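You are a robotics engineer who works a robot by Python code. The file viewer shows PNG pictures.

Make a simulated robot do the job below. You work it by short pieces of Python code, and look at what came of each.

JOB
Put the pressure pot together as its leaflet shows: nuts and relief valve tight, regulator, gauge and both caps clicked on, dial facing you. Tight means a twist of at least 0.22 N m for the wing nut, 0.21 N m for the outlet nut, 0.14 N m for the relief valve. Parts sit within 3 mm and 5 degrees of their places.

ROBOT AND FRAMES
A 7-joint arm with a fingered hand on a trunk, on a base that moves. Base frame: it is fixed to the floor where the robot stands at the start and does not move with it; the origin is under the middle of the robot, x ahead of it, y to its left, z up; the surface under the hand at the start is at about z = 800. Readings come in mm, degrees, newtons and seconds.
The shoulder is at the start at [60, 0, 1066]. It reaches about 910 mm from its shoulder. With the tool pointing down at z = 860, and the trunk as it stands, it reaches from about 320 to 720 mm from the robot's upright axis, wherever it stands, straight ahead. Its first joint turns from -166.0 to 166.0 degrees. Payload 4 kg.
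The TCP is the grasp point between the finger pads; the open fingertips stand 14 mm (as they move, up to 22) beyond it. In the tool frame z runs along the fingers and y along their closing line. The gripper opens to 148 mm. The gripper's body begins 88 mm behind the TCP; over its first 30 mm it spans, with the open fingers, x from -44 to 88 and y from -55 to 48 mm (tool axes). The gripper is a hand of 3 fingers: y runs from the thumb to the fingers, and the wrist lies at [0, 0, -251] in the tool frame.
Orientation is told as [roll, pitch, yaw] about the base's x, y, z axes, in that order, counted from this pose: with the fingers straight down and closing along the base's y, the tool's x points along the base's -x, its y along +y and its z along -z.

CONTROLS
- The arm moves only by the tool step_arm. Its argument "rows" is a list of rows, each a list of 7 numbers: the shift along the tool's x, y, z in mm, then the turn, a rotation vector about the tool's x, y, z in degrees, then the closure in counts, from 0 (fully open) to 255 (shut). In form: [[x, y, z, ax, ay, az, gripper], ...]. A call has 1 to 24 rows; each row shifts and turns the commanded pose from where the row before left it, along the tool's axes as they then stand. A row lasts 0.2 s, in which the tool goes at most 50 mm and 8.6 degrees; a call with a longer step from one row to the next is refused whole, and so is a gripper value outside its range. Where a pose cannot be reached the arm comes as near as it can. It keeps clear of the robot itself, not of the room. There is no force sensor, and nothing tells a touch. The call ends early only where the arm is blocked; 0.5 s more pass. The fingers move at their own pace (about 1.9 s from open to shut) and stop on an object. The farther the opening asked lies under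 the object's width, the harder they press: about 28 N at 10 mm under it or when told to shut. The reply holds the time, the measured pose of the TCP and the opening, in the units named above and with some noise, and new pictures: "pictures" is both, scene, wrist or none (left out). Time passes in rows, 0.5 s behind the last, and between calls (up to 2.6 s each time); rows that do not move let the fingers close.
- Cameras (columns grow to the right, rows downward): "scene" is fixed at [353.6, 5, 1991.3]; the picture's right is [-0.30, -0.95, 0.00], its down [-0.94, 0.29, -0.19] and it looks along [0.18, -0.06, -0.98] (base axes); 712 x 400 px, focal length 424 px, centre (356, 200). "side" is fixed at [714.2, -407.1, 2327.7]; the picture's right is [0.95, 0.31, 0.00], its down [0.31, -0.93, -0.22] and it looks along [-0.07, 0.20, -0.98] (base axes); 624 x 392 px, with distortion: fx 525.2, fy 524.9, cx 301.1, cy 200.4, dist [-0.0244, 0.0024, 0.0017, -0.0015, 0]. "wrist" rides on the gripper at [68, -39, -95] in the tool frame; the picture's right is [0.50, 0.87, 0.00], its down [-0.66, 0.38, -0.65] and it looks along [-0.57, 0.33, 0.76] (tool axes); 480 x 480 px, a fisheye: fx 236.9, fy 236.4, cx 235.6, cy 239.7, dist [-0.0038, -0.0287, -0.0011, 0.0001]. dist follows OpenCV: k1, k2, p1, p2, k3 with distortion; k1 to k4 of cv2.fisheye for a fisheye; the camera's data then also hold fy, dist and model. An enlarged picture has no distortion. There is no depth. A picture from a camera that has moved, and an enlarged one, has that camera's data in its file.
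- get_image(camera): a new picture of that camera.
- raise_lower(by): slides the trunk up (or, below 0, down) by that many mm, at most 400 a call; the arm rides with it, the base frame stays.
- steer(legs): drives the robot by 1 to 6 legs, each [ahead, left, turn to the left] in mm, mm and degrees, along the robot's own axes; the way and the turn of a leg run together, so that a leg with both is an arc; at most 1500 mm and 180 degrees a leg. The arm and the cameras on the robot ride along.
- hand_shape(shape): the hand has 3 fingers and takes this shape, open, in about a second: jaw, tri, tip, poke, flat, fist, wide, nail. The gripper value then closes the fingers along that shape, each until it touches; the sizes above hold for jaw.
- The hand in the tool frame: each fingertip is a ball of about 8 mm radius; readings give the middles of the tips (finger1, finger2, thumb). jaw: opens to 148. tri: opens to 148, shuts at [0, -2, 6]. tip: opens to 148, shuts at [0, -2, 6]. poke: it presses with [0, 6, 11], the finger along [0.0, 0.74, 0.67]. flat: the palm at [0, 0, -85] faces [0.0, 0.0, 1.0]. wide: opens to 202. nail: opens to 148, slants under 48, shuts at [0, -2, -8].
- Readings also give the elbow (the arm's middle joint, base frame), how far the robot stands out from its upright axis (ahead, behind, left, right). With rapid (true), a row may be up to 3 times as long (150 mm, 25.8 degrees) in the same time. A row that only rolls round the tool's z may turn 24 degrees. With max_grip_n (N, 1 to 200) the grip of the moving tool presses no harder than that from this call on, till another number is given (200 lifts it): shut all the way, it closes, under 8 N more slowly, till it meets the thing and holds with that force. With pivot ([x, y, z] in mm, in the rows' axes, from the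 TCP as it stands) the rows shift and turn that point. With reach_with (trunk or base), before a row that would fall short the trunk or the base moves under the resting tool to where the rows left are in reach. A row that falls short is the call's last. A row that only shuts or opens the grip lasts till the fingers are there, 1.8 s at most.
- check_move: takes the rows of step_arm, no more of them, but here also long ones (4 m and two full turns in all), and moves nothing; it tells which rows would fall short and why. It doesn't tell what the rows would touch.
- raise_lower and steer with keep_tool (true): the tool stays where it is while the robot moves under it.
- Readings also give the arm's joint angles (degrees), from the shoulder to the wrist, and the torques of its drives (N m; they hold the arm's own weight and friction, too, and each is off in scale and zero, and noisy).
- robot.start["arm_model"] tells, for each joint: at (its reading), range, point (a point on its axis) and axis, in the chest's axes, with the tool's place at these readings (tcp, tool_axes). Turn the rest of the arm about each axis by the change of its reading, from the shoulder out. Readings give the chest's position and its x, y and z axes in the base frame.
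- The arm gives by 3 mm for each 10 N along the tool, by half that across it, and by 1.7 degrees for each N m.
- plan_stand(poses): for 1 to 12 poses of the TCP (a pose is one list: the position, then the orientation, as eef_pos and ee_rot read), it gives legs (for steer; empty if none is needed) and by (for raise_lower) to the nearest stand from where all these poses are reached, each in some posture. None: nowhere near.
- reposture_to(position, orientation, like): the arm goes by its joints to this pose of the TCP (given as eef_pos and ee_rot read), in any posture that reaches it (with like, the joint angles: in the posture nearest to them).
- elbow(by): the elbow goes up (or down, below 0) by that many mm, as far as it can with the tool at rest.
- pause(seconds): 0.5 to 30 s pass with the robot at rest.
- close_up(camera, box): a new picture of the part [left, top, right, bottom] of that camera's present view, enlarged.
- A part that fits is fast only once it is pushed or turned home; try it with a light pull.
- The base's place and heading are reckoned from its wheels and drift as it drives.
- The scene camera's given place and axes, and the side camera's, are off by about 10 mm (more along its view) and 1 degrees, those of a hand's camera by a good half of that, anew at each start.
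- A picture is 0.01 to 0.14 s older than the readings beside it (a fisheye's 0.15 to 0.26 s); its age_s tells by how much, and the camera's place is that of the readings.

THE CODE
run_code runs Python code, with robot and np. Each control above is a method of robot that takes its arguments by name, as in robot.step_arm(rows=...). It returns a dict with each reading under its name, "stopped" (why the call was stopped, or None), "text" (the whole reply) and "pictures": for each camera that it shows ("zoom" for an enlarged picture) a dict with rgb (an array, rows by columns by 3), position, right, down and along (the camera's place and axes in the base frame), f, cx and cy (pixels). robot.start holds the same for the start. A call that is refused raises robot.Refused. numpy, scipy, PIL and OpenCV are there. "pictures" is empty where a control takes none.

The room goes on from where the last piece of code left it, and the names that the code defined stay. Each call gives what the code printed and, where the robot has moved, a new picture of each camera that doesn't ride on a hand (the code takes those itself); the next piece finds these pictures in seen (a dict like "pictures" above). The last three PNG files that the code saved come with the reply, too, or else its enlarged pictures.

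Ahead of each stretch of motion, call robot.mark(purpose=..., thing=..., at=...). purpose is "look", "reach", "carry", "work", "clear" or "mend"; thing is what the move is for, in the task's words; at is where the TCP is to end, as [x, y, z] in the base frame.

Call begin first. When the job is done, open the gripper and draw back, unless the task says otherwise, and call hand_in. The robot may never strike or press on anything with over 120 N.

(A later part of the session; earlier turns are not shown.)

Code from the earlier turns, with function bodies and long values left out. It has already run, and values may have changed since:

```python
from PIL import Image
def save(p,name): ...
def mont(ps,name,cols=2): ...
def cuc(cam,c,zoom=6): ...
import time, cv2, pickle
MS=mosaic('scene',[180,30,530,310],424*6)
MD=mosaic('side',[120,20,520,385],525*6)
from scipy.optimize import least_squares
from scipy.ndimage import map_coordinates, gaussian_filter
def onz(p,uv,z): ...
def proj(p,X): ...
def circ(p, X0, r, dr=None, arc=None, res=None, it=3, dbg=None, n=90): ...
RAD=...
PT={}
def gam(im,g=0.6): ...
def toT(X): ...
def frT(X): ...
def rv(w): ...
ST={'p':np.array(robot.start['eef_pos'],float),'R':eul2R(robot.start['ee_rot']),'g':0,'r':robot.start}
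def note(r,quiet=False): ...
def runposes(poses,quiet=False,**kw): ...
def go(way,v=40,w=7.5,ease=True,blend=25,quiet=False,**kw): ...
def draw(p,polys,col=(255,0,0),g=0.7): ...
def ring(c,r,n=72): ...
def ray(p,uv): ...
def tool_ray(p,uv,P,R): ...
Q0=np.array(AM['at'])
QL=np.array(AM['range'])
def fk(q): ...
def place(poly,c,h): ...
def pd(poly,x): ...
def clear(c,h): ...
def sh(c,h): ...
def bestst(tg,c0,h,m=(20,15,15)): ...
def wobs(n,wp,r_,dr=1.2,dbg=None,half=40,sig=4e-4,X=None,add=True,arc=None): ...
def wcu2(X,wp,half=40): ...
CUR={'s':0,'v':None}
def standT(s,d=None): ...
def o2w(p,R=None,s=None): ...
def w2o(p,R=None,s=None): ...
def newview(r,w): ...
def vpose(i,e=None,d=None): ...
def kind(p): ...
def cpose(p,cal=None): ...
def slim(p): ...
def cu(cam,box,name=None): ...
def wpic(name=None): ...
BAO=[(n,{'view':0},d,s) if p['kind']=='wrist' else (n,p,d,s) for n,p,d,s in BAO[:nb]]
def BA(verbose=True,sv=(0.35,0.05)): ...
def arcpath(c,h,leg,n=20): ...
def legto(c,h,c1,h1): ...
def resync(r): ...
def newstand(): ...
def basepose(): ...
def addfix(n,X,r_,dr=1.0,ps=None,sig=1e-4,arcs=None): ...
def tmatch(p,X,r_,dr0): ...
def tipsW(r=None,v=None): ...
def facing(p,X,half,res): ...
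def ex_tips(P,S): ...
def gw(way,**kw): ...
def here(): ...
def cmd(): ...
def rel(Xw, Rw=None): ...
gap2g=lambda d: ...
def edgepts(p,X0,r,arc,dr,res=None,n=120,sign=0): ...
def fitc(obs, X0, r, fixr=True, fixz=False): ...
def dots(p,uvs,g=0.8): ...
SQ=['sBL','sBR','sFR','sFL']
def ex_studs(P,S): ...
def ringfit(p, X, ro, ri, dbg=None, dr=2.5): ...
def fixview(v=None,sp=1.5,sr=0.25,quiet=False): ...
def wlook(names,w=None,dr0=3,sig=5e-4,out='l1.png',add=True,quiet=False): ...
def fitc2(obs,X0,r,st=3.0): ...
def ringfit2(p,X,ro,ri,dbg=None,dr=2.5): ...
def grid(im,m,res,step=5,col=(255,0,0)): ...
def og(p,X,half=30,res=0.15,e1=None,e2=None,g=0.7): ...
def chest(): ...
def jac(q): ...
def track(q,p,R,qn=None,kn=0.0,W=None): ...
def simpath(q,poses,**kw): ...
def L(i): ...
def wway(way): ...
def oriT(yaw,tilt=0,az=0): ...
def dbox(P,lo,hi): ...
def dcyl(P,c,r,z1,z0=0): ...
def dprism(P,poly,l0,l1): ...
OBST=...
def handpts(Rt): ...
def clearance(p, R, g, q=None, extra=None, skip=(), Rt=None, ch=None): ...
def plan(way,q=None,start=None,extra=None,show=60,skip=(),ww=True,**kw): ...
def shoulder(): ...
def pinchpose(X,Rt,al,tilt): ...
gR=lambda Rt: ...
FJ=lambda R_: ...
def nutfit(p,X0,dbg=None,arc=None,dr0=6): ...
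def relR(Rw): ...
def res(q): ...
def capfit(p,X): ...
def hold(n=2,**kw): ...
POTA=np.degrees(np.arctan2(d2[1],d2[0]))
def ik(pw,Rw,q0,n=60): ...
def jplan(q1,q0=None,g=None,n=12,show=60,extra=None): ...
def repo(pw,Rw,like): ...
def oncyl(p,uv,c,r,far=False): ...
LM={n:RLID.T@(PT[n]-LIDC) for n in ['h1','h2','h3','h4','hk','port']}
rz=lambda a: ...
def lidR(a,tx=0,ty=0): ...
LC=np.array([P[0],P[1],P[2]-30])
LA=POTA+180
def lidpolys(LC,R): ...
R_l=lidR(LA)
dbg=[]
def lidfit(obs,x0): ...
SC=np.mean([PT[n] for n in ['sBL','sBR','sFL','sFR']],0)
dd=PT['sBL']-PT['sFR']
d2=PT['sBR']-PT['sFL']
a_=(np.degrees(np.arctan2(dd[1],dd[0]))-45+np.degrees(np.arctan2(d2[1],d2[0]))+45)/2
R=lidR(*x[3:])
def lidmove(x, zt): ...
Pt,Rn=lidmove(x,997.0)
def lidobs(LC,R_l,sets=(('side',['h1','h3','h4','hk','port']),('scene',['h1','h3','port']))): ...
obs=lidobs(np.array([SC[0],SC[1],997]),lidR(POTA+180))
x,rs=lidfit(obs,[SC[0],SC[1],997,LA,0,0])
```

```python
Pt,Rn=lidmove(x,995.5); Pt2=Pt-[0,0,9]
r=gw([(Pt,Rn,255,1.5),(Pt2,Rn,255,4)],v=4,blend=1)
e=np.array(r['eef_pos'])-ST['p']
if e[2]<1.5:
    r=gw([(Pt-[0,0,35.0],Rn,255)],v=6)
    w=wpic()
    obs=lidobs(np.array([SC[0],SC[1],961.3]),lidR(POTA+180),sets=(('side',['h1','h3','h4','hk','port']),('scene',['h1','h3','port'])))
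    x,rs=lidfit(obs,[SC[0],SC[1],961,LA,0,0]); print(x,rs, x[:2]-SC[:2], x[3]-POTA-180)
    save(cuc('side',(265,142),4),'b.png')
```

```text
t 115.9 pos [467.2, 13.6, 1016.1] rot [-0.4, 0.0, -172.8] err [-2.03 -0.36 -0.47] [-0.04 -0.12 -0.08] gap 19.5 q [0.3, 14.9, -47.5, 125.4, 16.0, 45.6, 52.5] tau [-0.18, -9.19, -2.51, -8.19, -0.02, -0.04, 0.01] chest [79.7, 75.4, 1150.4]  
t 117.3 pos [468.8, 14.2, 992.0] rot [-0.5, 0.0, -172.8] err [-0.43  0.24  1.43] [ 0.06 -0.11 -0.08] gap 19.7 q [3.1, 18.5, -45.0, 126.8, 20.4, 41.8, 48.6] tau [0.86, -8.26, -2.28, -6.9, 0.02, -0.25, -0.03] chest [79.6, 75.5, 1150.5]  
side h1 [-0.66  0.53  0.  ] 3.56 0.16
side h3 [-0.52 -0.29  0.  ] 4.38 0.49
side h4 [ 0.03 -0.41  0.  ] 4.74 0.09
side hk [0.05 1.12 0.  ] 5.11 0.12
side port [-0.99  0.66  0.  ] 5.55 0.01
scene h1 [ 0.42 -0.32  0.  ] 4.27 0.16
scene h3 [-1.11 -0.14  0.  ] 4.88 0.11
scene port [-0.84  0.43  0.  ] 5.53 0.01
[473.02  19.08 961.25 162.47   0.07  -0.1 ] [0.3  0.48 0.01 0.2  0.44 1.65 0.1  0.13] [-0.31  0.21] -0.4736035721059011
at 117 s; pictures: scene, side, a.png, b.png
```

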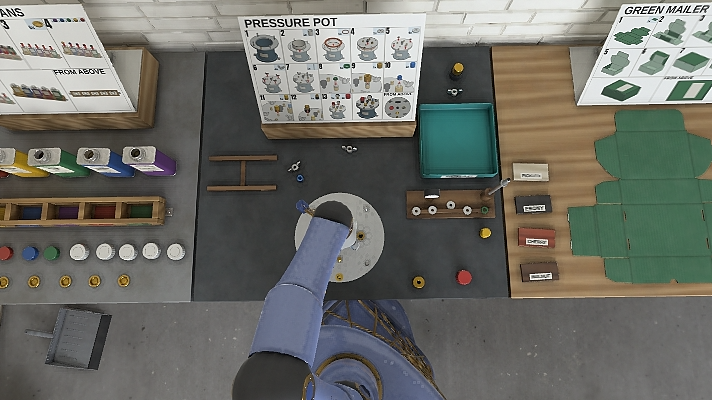

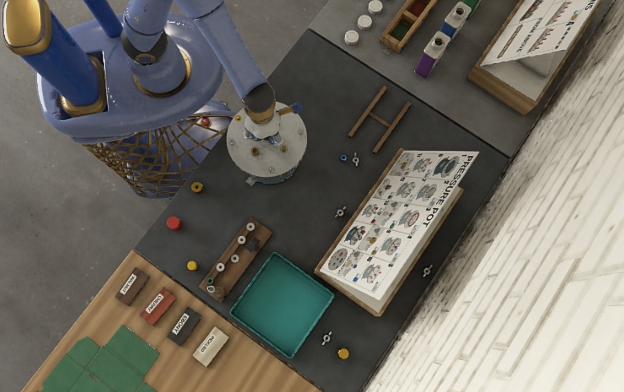

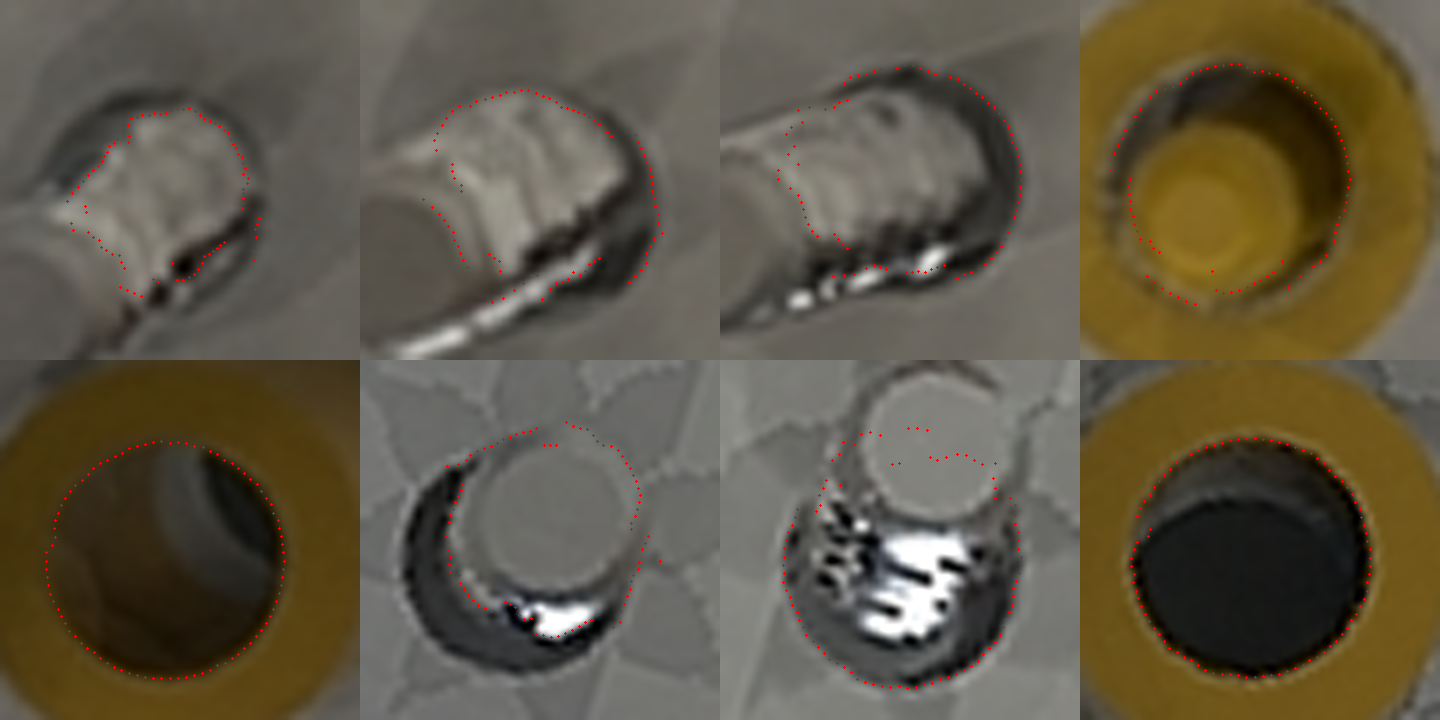

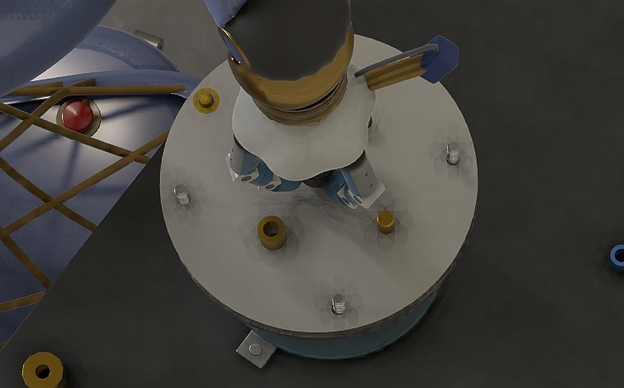

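```python
print(QL, Q0)
Xc=(PT['w2']+PT['w3'])/2
a=cuc('scene',proj(dict(seen['scene']),Xc)[0],6); b=cuc('side',proj(dict(seen['side']),Xc)[0],5)
save(a,'a.png'); save(b,'b.png')
X=frT([531,-150,812.3])
i1=og(a,X,half=120,res=0.25); i2=og(b,X,half=120,res=0.25)
mont([i1[280:680],i2[280:680]],'c.png',1)
```

```text
[[-164.  164.]
 [ -84.  118.]
 [-147.  147.]
 [   2.  147.]
 [-164.  164.]
 [-115.  115.]
 [-172.  172.]] [   7.29  -15.52  -40.16  103.69   -9.94   88.32 -136.11]
at 117 s; pictures: a.png, b.png, c.png
```

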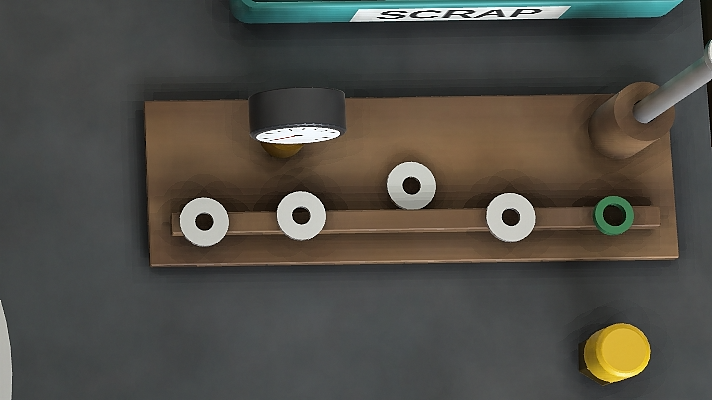

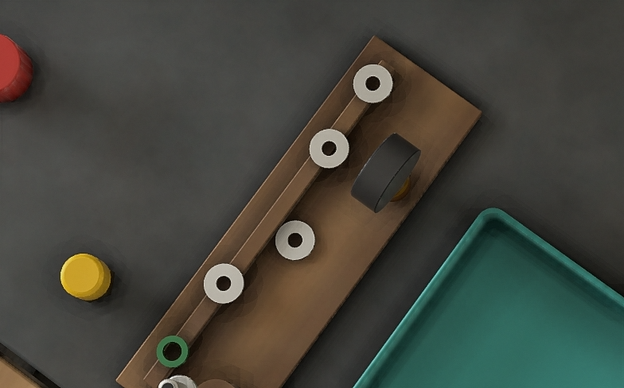

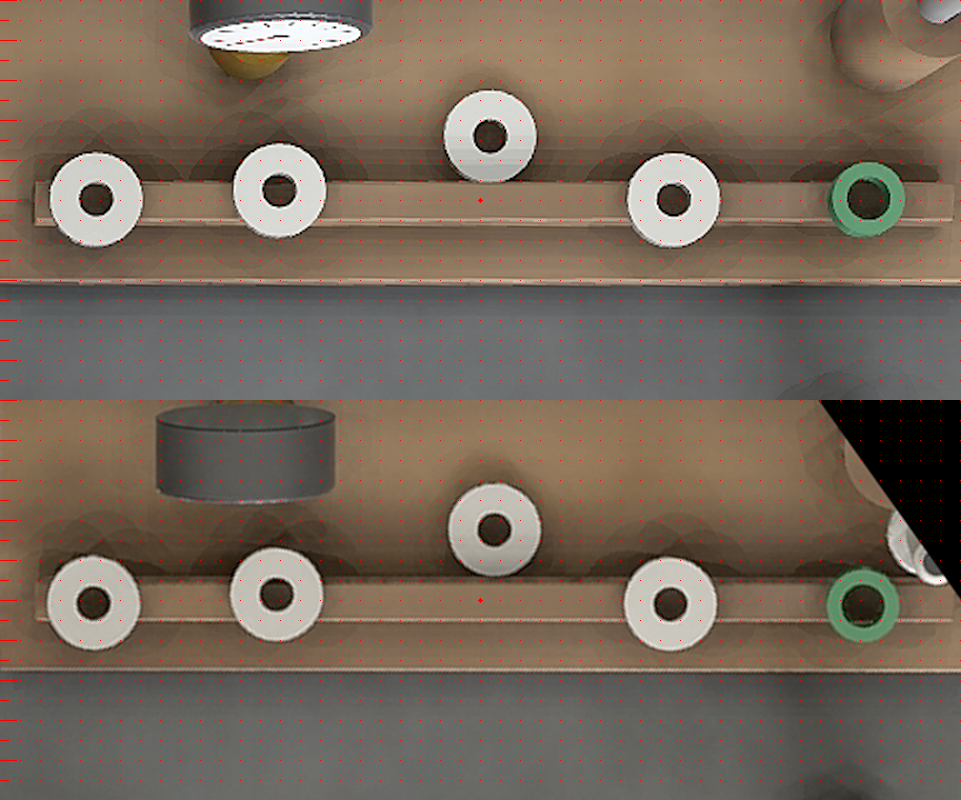

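```python
LIDZ=961.3; POT=toT(SC)[:2]; print(POT)
NIP={'port':(0,-52,9,18),'nipR':(0,52,5.5,16),'nipG':(58,0,5.5,16),'nipV':(-55,0,5.5,10)}
def dlid(P):
    d=np.minimum(dcyl(P,POT,110,LIDZ,938),dcyl(P,POT,72,950)); d=np.minimum(d,dcyl(P,POT,12,LIDZ+36,LIDZ))
    for a,b,r_,h in NIP.values(): d=np.minimum(d,dcyl(P,POT+[a,b],r_,LIDZ+h,LIDZ))
    return d
OBST['pot']=dlid; OBST.pop('lid')
OBST['studs']=lambda P:np.min([dcyl(P,toT(PT[n])[:2],4,985.5,950) for n in ['sBL','sBR','sFL','sFR']],0)
def dgauge(P):
    d=np.stack([np.hypot(P[:,1]+92,P[:,2]-852)-23,abs(P[:,0]-572)-10],1); return np.minimum(np.linalg.norm(np.maximum(d,0),axis=1)+np.minimum(d.max(1),0),dcyl(P,np.array([572,-92]),10,840))
OBST['gauge']=dgauge
OBST['holder']=lambda P:np.minimum(dbox(P,[510,-268,790],[590,-27,804.3]),dbox(P,[526,-268,790],[536,-38,812.3]))
# gauge height from the two fixed cameras
for z in (845,850,855,860,865):
    print(z,toT(onz(a,(297,134),z)).round(1),toT(onz(b,(376,167),z)).round(1))
Pc,Rc=cmd(); RW=oriT(-134); W=PT['w1']
way=[(Pc+[0,0,45],Rc,gap2g(40)),(frT([500,20,1035]),RW,gap2g(40)),(W+[0,0,95],RW,gap2g(40))]
ps,Q=plan(way)
st=(ps[-1][0],ps[-1][1],ps[-1][2])
for s in ['sFL','sFR','sBL','sBR']:
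    plan([(W+[0,0,10],RW,gap2g(30)),(W+[0,0,190],RW,gap2g(23)),(PT[s]+[0,0,35],RW,gap2g(23)),(PT[s]-[0,0,10],RW,gap2g(23))],q=Q[-1],start=st)
```

```text
[447.09 156.54]
845 [566.1 -94.2 845. ] [566.9 -93.8 845. ]
850 [565.1 -93.4 850. ] [567.7 -94.1 850. ]
855 [564.1 -92.5 855. ] [568.5 -94.4 855. ]
860 [563.2 -91.7 860. ] [569.3 -94.7 860. ]
865 [562.2 -90.8 865. ] [570.1 -95.  865. ]
rows 10 q end [ 43.  45. -36. 101.  36.  46.  -8.] qmin [  1.  14. -49. 101.  15.  45.  -8.] qmax [ 43.  45. -36. 126.  36.  53.  51.] {'pot': (-2.2, 'f1tip', 0), 'gauge': (39.0, 'f1tip', 9), 'studs': (36.7, 'f1tip', 3)}
rows 17 q end [-21.  14. -54. 138.  21.  35.  40.] qmin [-26.   6. -60. 100.   8.  35. -12.] qmax [ 46.  53. -32. 138.  42.  56.  49.] {'table': (29.7, 'f1tip', 2), 'pot': (0.2, 'f1tip', 16), 'tray': (37.7, 'f1link', 2), 'gauge': (13.8, 'f1link', 2), 'studs': (7.5, 'f1tip', 16), 'holder': (15.6, 'f2tip', 2)}
rows 14 q end [  2.  14. -57. 140.  21.  35.  13.] qmin [ -3.   7. -63. 100.  10.  35. -12.] qmax [ 46.  53. -32. 140.  42.  56.  22.] {'table': (30.9, 'f1tip', 2), 'pot': (0.2, 'f1tip', 13), 'tray': (38.3, 'f1link', 2), 'gauge': (13.9, 'f1link', 2), 'studs': (7.5, 'f1tip', 13), 'holder': (16.9, 'f2tip', 2)}
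rows 16 q end [ -3.  34. -47. 112.  32.  49.  28.] qmin [ -4.  29. -50.  99.  27.  39. -12.] qmax [ 46.  53. -32. 112.  42.  56.  30.] {'table': (29.8, 'f1tip', 2), 'pot': (0.2, 'f2tip', 15), 'tray': (37.7, 'f1link', 2), 'gauge': (13.8, 'f1link', 2), 'studs': (7.5, 'thtip', 15), 'holder': (15.8, 'f2tip', 2)}
rows 13 q end [ 15.  33. -47. 113.  32.  48.  10.] qmin [ 14.  29. -50. 100.  27.  39. -12.] qmax [ 46.  53. -32. 113.  42.  57.  12.] {'table': (28.6, 'f1tip', 2), 'pot': (0.2, 'f1tip', 12), 'tray': (37.1, 'f1link', 2), 'gauge': (13.8, 'f1link', 2), 'studs': (7.5, 'f1tip', 12), 'holder': (14.6, 'f2tip', 2)}
at 117 s; pictures: none, as the robot has not moved
```

```python
def dgauge(P):
    d=np.stack([np.hypot(P[:,1]+93,P[:,2]-844)-23,abs(P[:,0]-574)-10],1); return np.minimum(np.linalg.norm(np.maximum(d,0),axis=1)+np.minimum(d.max(1),0),dcyl(P,np.array([574,-93]),10,830))
OBST['gauge']=dgauge
robot.mark(purpose='clear',thing='lid',at=[float(v) for v in Pc+[0,0,45]])
r=runposes([(ST['p'].copy(),ST['R'].copy(),gap2g(42))])
if r['finger_gap']>35:
    robot.mark(purpose='reach',thing='washer',at=[float(v) for v in W+[0,0,3]])
    gw([(Pc+[0,0,45],Rc,gap2g(42)),(frT([500,20,1035]),RW,gap2g(60)),(W+[0,0,85],RW,gap2g(100))],v=45)
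    r=robot.hand_shape(shape='nail'); note(r); ST['g']=0; print(r['text'])
    w=wpic(); Image.fromarray(cv2.resize(gam(w['rgb'],.8),(960,960),interpolation=cv2.INTER_CUBIC)).save('a.png')
```

```text
t 118.5 pos [471.1, 14.0, 989.2] rot [-0.4, 0.1, -172.8] err [ 1.87  0.04 -1.37] [-0.02 -0.22 -0.08] gap 42.9 q [3.2, 18.7, -44.8, 126.9, 20.6, 41.5, 48.5] tau [0.3, -7.72, -2.06, -5.42, 0.06, 0.02, -0.01] chest [79.3, 75.5, 1150.4]  
t 120.8 pos [489.3, -211.0, 899.4] rot [-0.3, -0.1, -151.3] err [ 0.9  0.1 -0.9] [ 0.22  0.23 -0.02] gap 97.6 q [45.8, 45.5, -31.8, 100.8, 33.0, 43.7, -5.3] tau [0.42, -13.58, -3.17, -4.82, 0.13, 0.02, -0.04] chest [79.3, 75.4, 1150.5]  
t 121.7 pos [489.4, -210.7, 899.6] rot [-0.2, -0.1, -151.3] err [ 1.   0.4 -0.7] [ 0.13  0.18 -0.02] gap 145.3 q [45.7, 45.4, -31.8, 101.0, 33.0, 43.5, -5.3] tau [0.43, -13.53, -3.6, -5.11, -0.02, 0.08, -0.01] chest [79.4, 75.4, 1150.4]  
clock: 121.7
eef_pos: [489.4, -210.7, 899.6]
ee_rot: [-0.2, -0.1, -151.3]
finger_gap: 145.3
shape: nail
fingertips: [[71.7, 41.4, 6.0], [-71.3, 40.6, 6.1], [0.2, -82.2, 5.8]]
joint angles: [45.7, 45.4, -31.8, 101.0, 33.0, 43.5, -5.3]
joint torques: [0.43, -13.53, -3.6, -5.11, -0.02, 0.08, -0.01]
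elbow: [376.8, 4.7, 1366.0]
trunk travel left (down, up): [-586.0, 4.0]
robot x, y, heading: [78.6, 73.8, 27.8]
stands out: [323.0, 331.0, 324.0, 498.0]
chest position: [79.4, 75.4, 1150.4]
chest axes: [[0.8836, 0.4683, 0.0], [-0.4683, 0.8836, 0.0001], [0.0001, -0.0001, 1.0]]
at 122 s; pictures: scene, side, a.png
```

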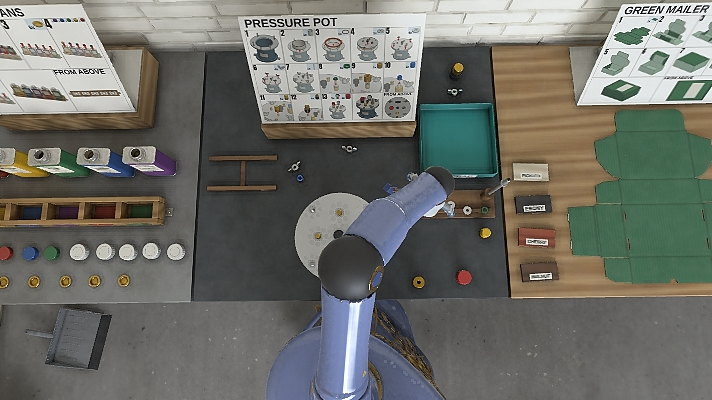

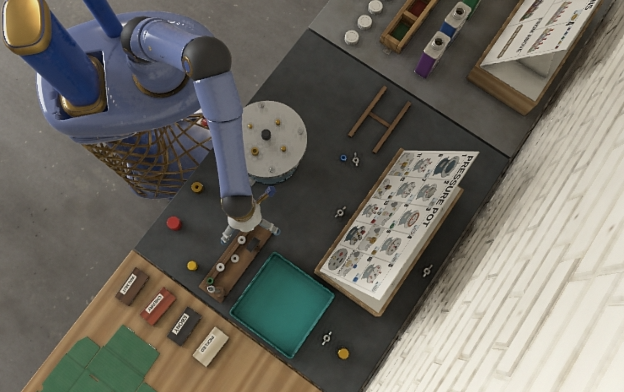

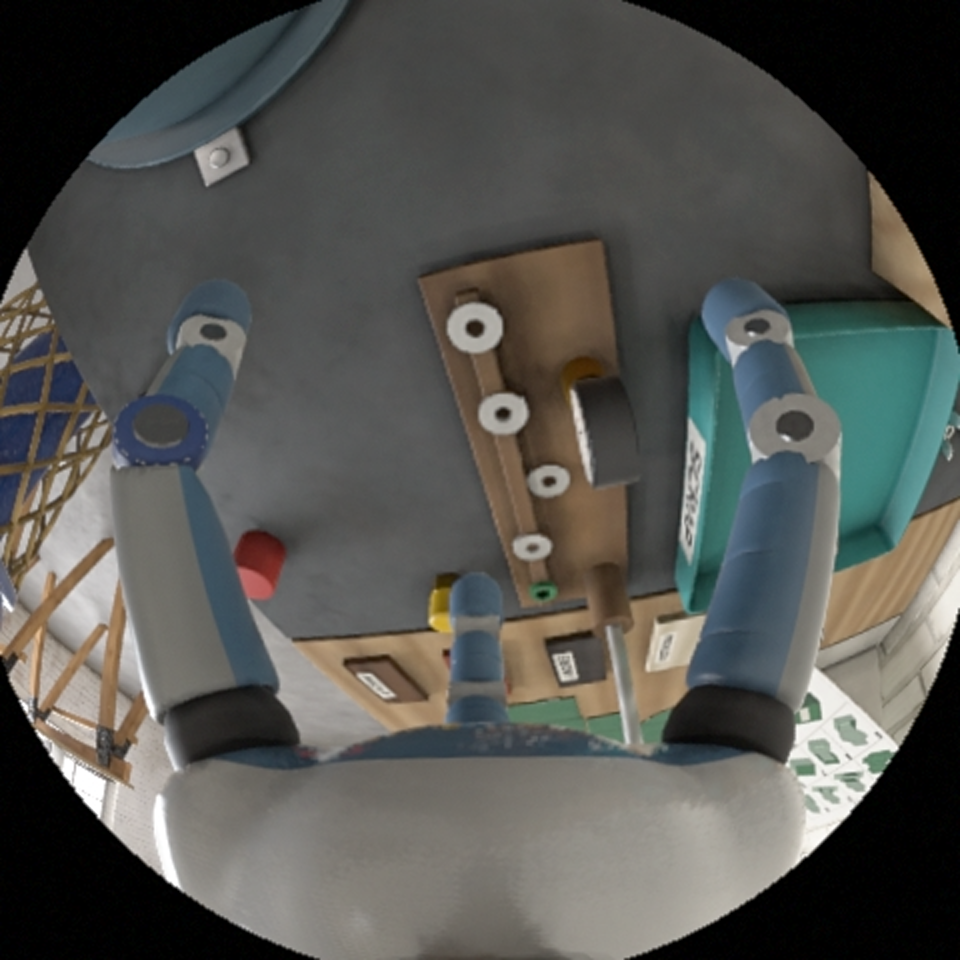

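```python
wlook(['w1','w2','w3','w4'],out=None); fixview()
robot.mark(purpose='reach',thing='washer',at=[float(v) for v in W+[0,0,3]])
go([(rel(W+[0,0,50]),relR(RW),gap2g(50)),(rel(W+[0,0,24]),relR(RW),gap2g(33))],v=10)
print(ST['r']['fingertips'])
w=wpic(); z=cu('wrist',[150,130,330,310]); Image.fromarray(cv2.resize(gam(z['rgb'],.8),(960,960),interpolation=cv2.INTER_CUBIC)).save('a.png')
```

```text
w1 d [-0.51 -0.71  0.  ] r 4.33 e 0.0 
w2 d [-0.37 -0.74  0.  ] r 4.34 e 0.0 
w3 d [-0.22 -0.52  0.  ] r 4.33 e 0.0 
w4 d [-0.07 -0.49  0.  ] r 4.31 e 0.03 
view err [ 0.52  0.89  0.08 -0.09  0.   -0.12] resid [0.2 0.4 0.2 0.1]
t 123.8 pos [487.2, -211.9, 840.7] rot [0.2, 0.3, -151.3] err [0.32 0.49 0.78] [ 0.   -0.17 -0.17] gap 45.5 q [48.8, 52.0, -28.0, 100.5, 38.2, 37.1, -9.7] tau [0.34, -14.46, -3.22, -4.03, 0.03, -0.07, -0.05] chest [79.9, 76.1, 1149.1]  
[[21.7, 12.4, -7.6], [-21.8, 12.3, -8.2], [0.0, -28.9, -8.7]]
at 124 s; pictures: scene, side, a.png
```

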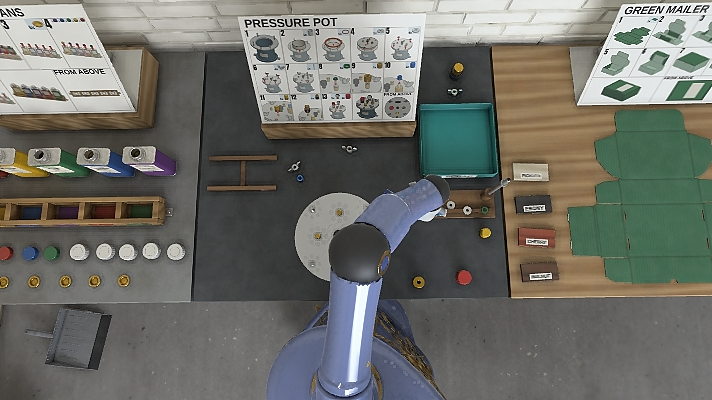

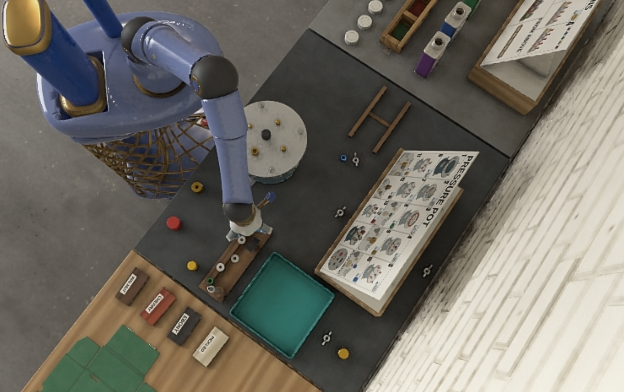

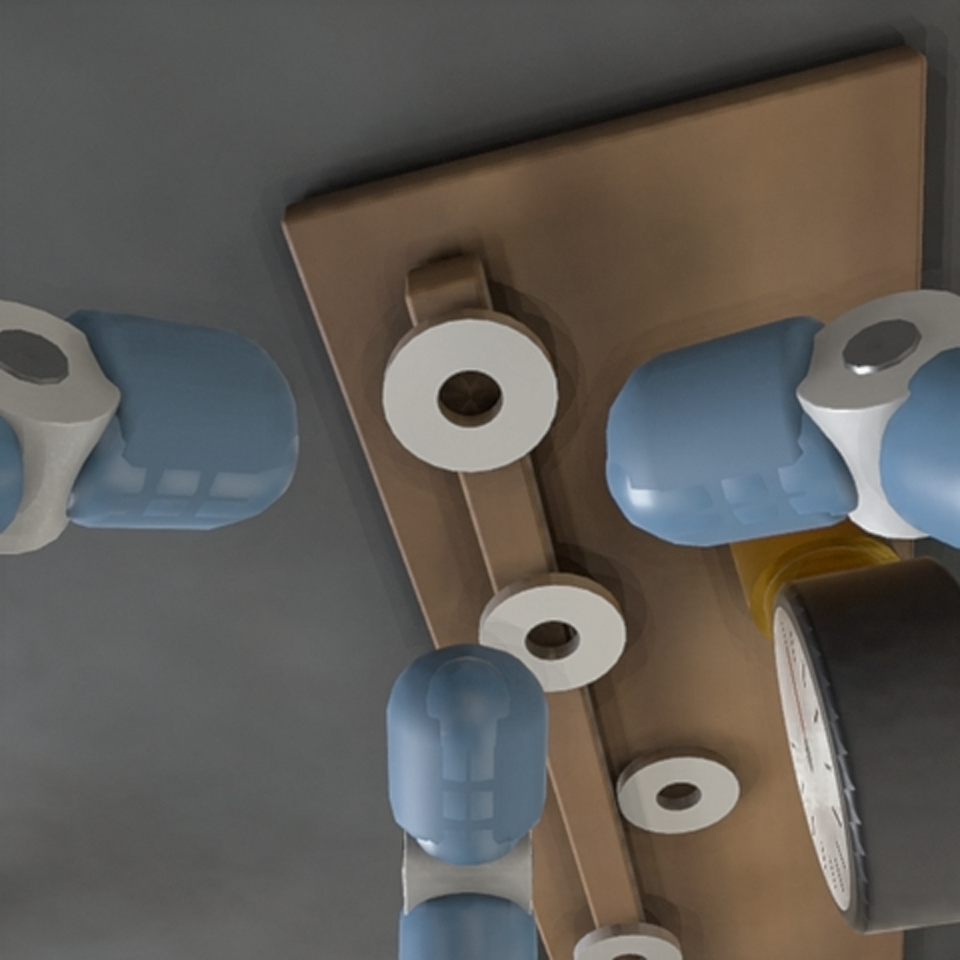

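```python
r=robot.get_image(camera='wrist'); print(r['text'])
wlook(['w1','w3'],out=None); fixview()
print(vpose(CUR['v'])[0]-PT['w1'])
z=wcu2(PT['w1'],CUR['w'],30); dbg=[]
print(ringfit2(z,PT['w1'],11.5,4.3,dbg), PT['w1'])
im=draw(z,[ring(PT['w1']-[0,0,d],11.5) for d in (0,3)])
Image.fromarray(cv2.resize(im,(960,960),interpolation=cv2.INTER_CUBIC)).save('a.png')
```

```text
taken
w1 d [-0.77 -0.52  0.  ] r 4.37 e 0.01 
w3 d [-0.62 -1.02  0.  ] r 4.36 e 0.0 
view err [ 0.58  0.2  -0.61  0.01  0.   -0.1 ] resid [0.1 0.1]
[-0.62 -0.6  24.79]
(array([ 491.83, -206.84,  814.74]), array([-0.14,  0.22]), 0.034680153834773186) [ 491.98 -206.55  815.3 ]
at 124 s; pictures: a.png
```

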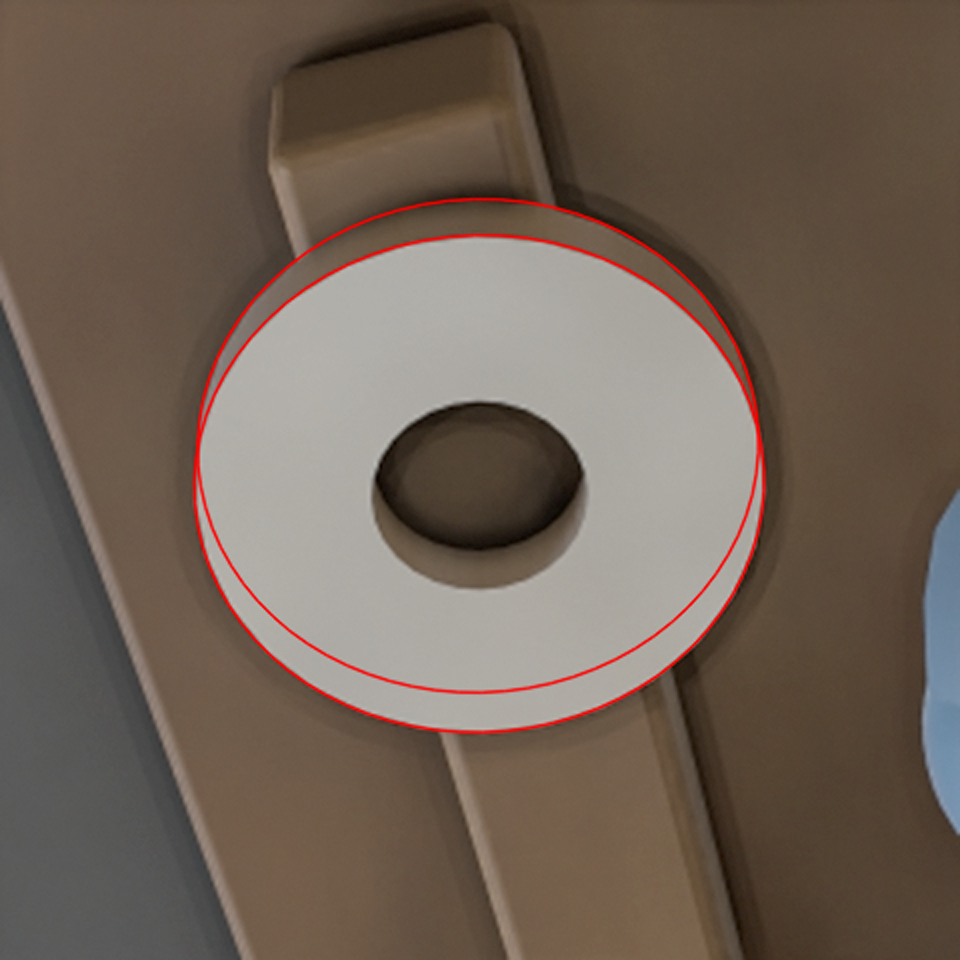

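```python
Xw=ringfit2(z,PT['w1'],11.5,4.3)[0]
NOFF=np.array([0,-2.3,0])
Pg=Xw-[0,0,3.2]-RW@NOFF
go([(rel(Pg+[0,0,6]),relR(RW),gap2g(33),10),(rel(Pg),relR(RW),gap2g(33),4)],v=8,blend=3); print(ST['r']['fingertips'])
r=runposes([(ST['p'].copy(),ST['R'].copy(),255)],max_grip_n=5); print(r['fingertips'])
w=wpic(); z=cu('wrist',[185,175,285,275]); Image.fromarray(cv2.resize(gam(z['rgb'],.8),(960,960),interpolation=cv2.INTER_CUBIC)).save('a.png')
```

```text
t 125.5 pos [488.8, -214.4, 813.7] rot [-0.2, -0.2, -150.9] err [ 0.34 -0.3   2.32] [0.09 0.1  0.1 ] gap 32.7 q [50.0, 55.8, -26.3, 98.6, 39.1, 35.4, -10.4] tau [-0.5, -13.89, -2.48, -3.36, 0.23, 0.06, -0.03] chest [79.7, 76.2, 1149.1]  
[[20.6, 11.7, -7.8], [-20.6, 11.3, -8.4], [0.1, -23.9, -7.7]]
t 126.6 pos [489.0, -214.4, 813.7] rot [-0.1, -0.2, -150.9] err [ 0.54 -0.3   2.32] [0.   0.05 0.1 ] gap 18.1 q [50.0, 55.8, -26.3, 98.7, 39.1, 35.2, -10.4] tau [-0.46, -13.01, -2.12, -3.45, 0.34, 0.07, -0.01] chest [79.8, 76.1, 1149.1]  
[[13.1, 7.7, -8.0], [-14.6, 8.2, -8.4], [0.2, -17.4, -7.4]]
at 127 s; pictures: scene, side, a.png
```

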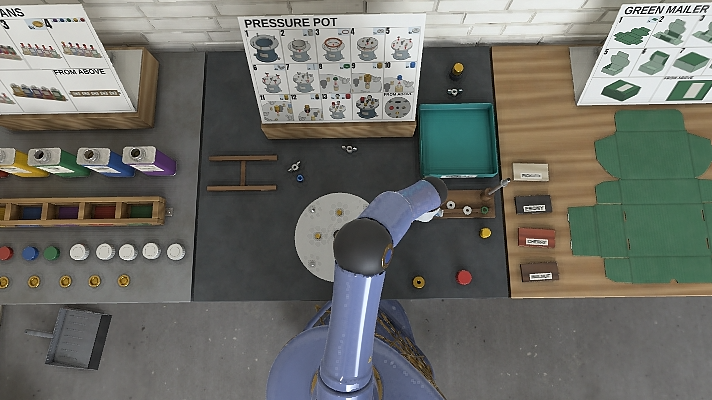

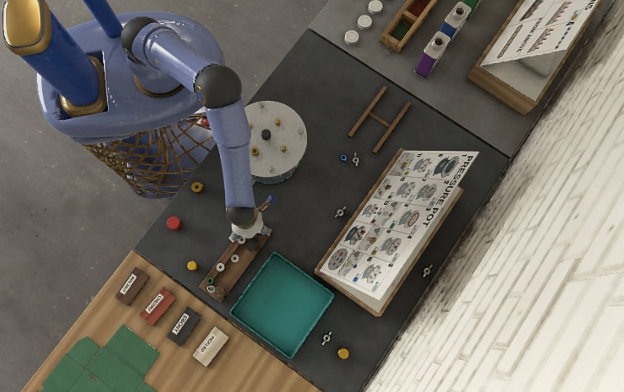

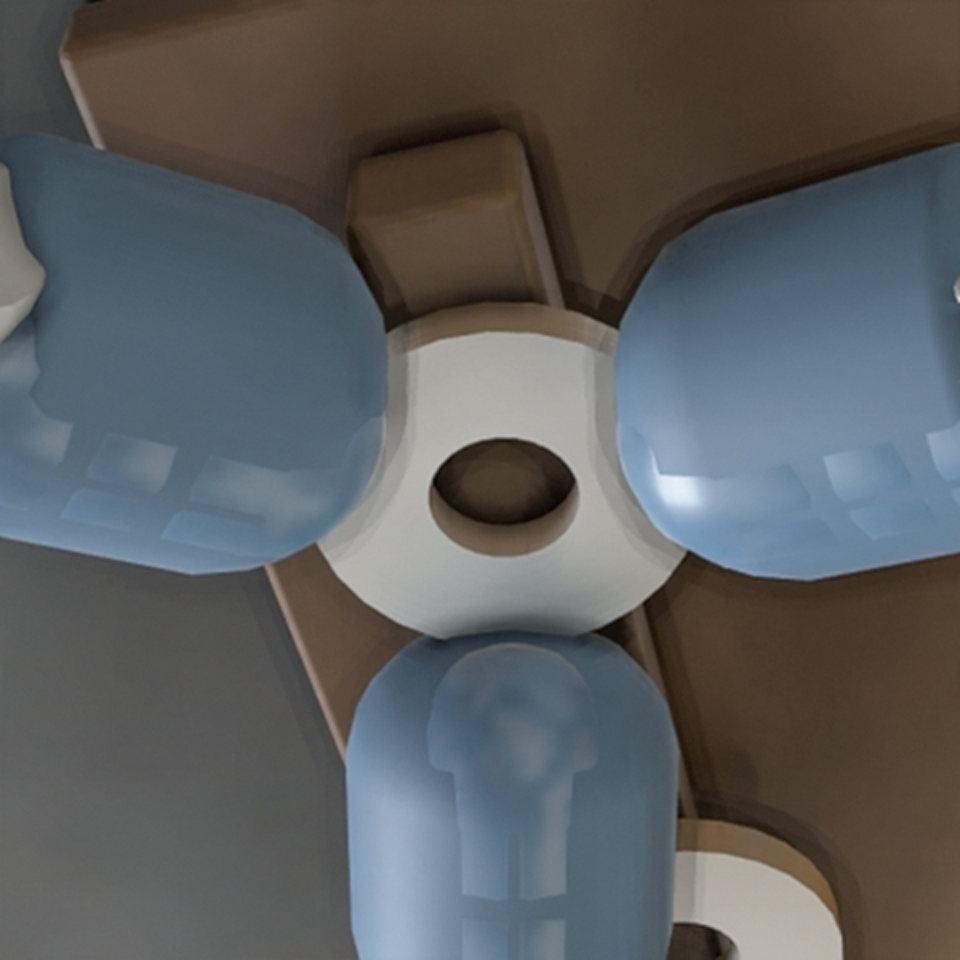

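```python
def inhand(ro=11.5,ri=4.3,X0=(0,0,-2.0),name='a.png',arc=None):
    P,R=vpose(CUR['v']); X=P+R@np.array(X0); z=wcu2(X,CUR['w'],35); dbg=[]
    X1=tmatch(z,X,ri,4); c,rr,e=circ(z,X1,ri,dr=0.6,dbg=dbg,arc=arc); o,_=cpose(z); Xd=o+(c-o)*ri/rr
    print('hole in tool',R.T@(c-P),'r',round(rr,3),'e',round(e,3),'-> by size',R.T@(Xd-P))
    if name: Image.fromarray(cv2.resize(draw(z,[ring(c,rr),ring(c,ro*rr/ri)]),(800,800),interpolation=cv2.INTER_CUBIC)).save(name)
    return z,c,Xd
inhand(name=None); print(vpose(CUR['v'])[0]-Xw)
robot.mark(purpose='carry',thing='washer',at=[float(v) for v in PT['sFL']-[0,0,20]])
r=go([(ST['p']+[0,0,24],None,255)],v=8); print(r['fingertips'])
w=wpic(); z,c,Xd=inhand()
```

```text
hole in tool [-0.91 -0.69 -2.  ] r 4.34 e 0.011 -> by size [-0.29 -1.06 -2.92]
[ 0.77 -3.   -1.04]
t 127.7 pos [488.2, -214.3, 835.4] rot [-0.1, -0.1, -150.9] err [-0.26 -0.2   0.02] [ 0.05 -0.04  0.1 ] gap 16.9 q [48.9, 52.9, -27.8, 99.6, 37.7, 37.3, -9.4] tau [-0.01, -13.69, -3.59, -4.64, -0.05, 0.14, 0.02] chest [79.9, 76.1, 1149.1]  
[[13.0, 7.0, -8.5], [-14.5, 7.5, -7.5], [0.2, -17.4, -7.4]]
hole in tool [-1.28 -1.33 -2.  ] r 4.276 e 0.119 -> by size [-1.66 -1.11 -1.43]
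at 128 s; pictures: scene, side, a.png
```

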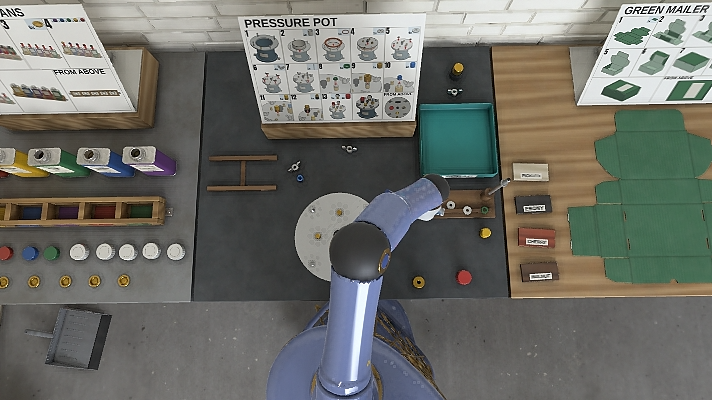

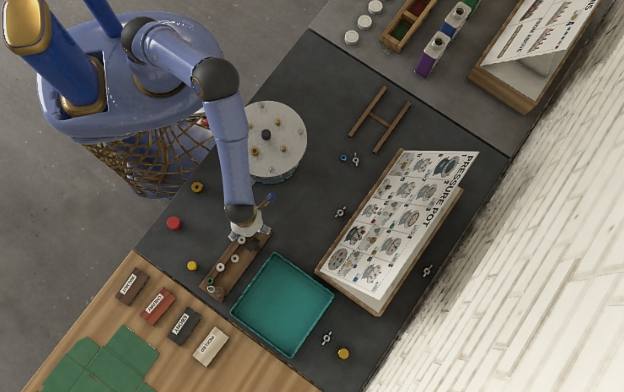

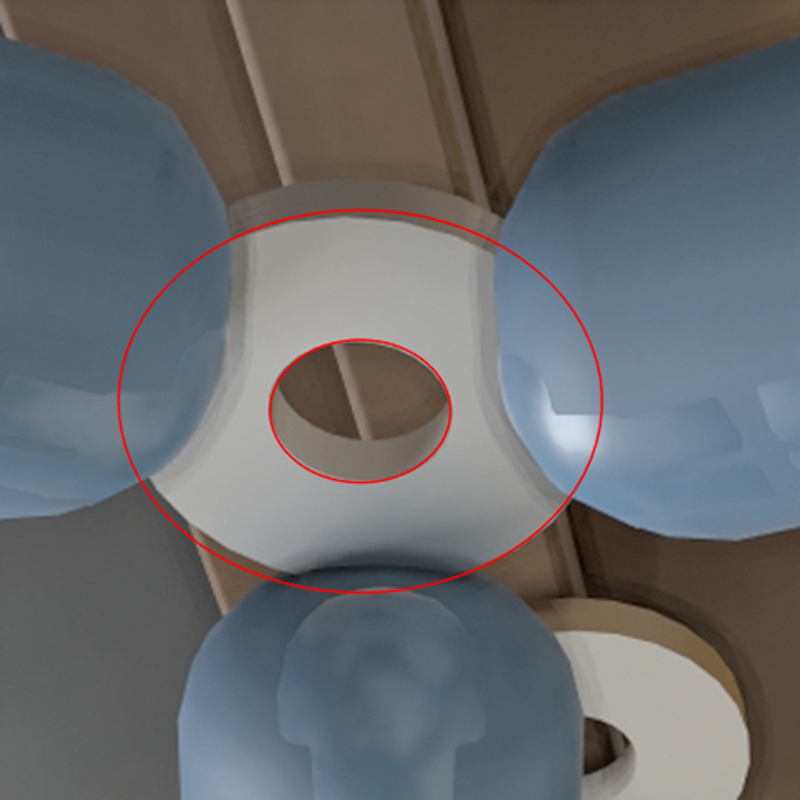

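```python
def ringpose(z,Xt,ro=11.5,ri=4.33,th=3.0,tilt0=(0,0),name='a.png',segs=None,drs=(0.9,0.4,0.25),st=20):
    # pose of a flat ring in the tool frame: top centre and normal (toward the palm). arcs count from the camera's side
    P,R=vpose(z['view']); o,_=cpose(z); f=gaussian_filter(np.asarray(z['rgb']).astype(float),(.8,.8,0))
    segs=segs or [(ri,0,0,360),(ri,th,120,240),(ro,0,-22,22),(ro,th,-22,22),(ro,0,118,140),(ro,0,220,242)]
    def frame(q):
        Rq=R@rv([q[3],q[4],0]); c=P+R@q[:3]; n=-Rq[:,2]; e1=(o-c)-n*((o-c)@n); e1/=np.linalg.norm(e1); return c,n,e1,np.cross(n,e1)
    q=np.array(list(Xt)+list(tilt0),float)
    for dr in drs:
        c,n,e1,e2=frame(q); ob=[]; uvs=[]
        for r_,d,a0,a1 in segs:
            t=np.radians(np.linspace(a0,a1,max(8,int((a1-a0)/5)))); U=np.cos(t)[:,None]*e1+np.sin(t)[:,None]*e2; s=np.linspace(-dr,dr,41)
            G=c-n*d+U[:,None]*(r_+s)[None,:,None]; uv=proj(z,G.reshape(-1,3)).reshape(len(t),41,2)
            Pp=np.stack([map_coordinates(f[...,j],[uv[...,1],uv[...,0]],order=1) for j in range(3)],-1); g=np.linalg.norm(np.gradient(gaussian_filter(Pp,(0,1.5,0)),axis=1),axis=2)
            u=uv[np.arange(len(t)),g.argmax(1)]; uvs.append(u); ob.append((np.array([ray(z,x)[1] for x in u]),r_,d))
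        def res(q):
            c,n,_,_=frame(q); out=[]
            for D,r_,d in ob: cc=c-n*d; Y=o+D*(((cc-o)@n)/(D@n))[:,None]; out.append(np.linalg.norm(Y-cc,axis=1)-r_)
            return np.concatenate(out+[0.05*q[3:]/st])
        s_=least_squares(res,q,loss='cauchy',f_scale=0.08); q=s_.x
    if name: Image.fromarray(cv2.resize(dots(z,uvs),(800,800),interpolation=cv2.INTER_CUBIC)).save(name)
    print('ring in tool',q.round(2),'e',np.median(abs(s_.fun)).round(3)); return q
q_w=ringpose(z,[-1.3,-1.3,-2])
```

```text
ring in tool [-1.81 -1.04 -1.23 -2.18  4.28] e 0.037
at 128 s; pictures: a.png
```

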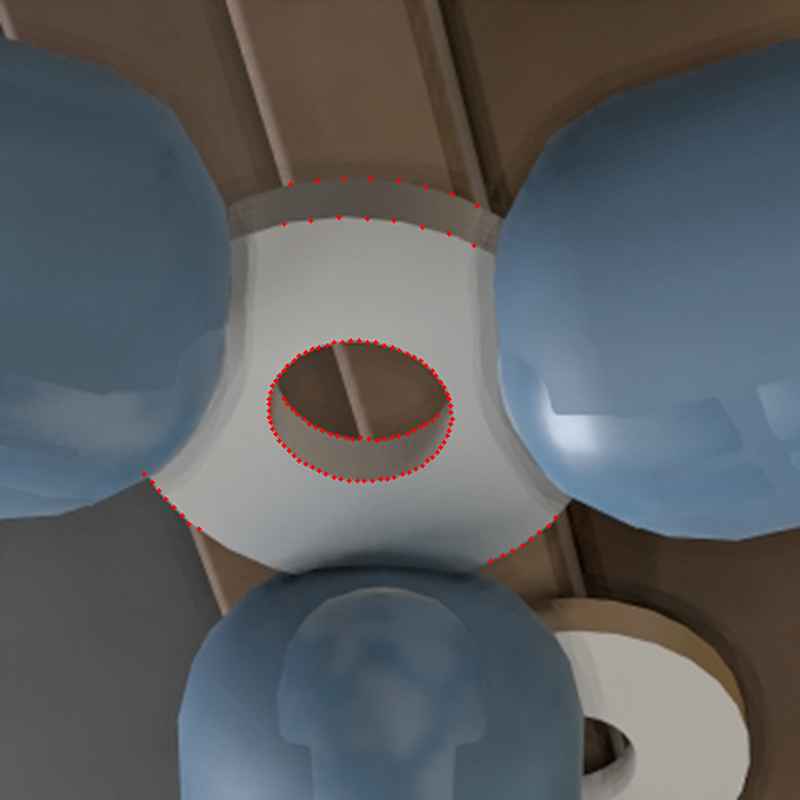

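```python
def heldpose(q,X,Rz):
    # TCP pose that puts the held ring's top centre on X, level, hand yaw as Rz
    R=Rz@rv([q[3],q[4],0]).T; return np.array(X)-R@q[:3],R
RS_=oriT(-125)
Ph,Rh=heldpose(q_w,PT['sFR']+[0,0,26],RS_); Pc,Rc=cmd()
way=[(Pc+[0,0,60],Rc,255),(frT([480,-25,1000]),Rh,255),(frT([415,40,1025]),Rh,255),(Ph,Rh,255)]
plan(way,v=40)
r=gw(way,v=40); print(r['fingertips'])
w=wpic(); z=wcu2(vpose(CUR['v'])[0],w,35); q_w=ringpose(z,q_w[:3],tilt0=q_w[3:],name='b.png')
Image.fromarray(cv2.resize(draw(w,[ring(PT[n],3) for n in SQ]),(960,960),interpolation=cv2.INTER_CUBIC)).save('a.png')
```

```text
rows 10 q end [  2.   8. -53. 134.   5.  45.  21.] qmin [  2.   8. -53. 100.   5.  39.  -9.] qmax [ 48.  51. -29. 134.  37.  52.  21.] {'table': (41.0, 'f1tip', 0), 'pot': (34.2, 'f1tip', 9), 'tray': (48.1, 'f1link', 0), 'gauge': (16.1, 'f1link', 0), 'studs': (10.8, 'f1tip', 9), 'holder': (27.0, 'thtip', 0)}
t 130.1 pos [390.1, -28.6, 1011.0] rot [-2.2, -4.5, -142.1] err [0.62 0.41 0.88] [-0.12  0.19  0.09] gap 17.0 q [7.4, 7.8, -47.3, 133.9, 3.7, 44.7, 22.8] tau [0.7, -4.96, -0.81, -5.74, 0.01, 0.14, -0.04] chest [79.9, 76.2, 1149.4]  
[[13.0, 7.0, -8.5], [-14.0, 7.8, -8.7], [0.2, -17.4, -7.4]]
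ring in tool [-1.71 -1.48 -1.11 -4.23  3.52] e 0.038
at 130 s; pictures: scene, side, b.png, a.png
```

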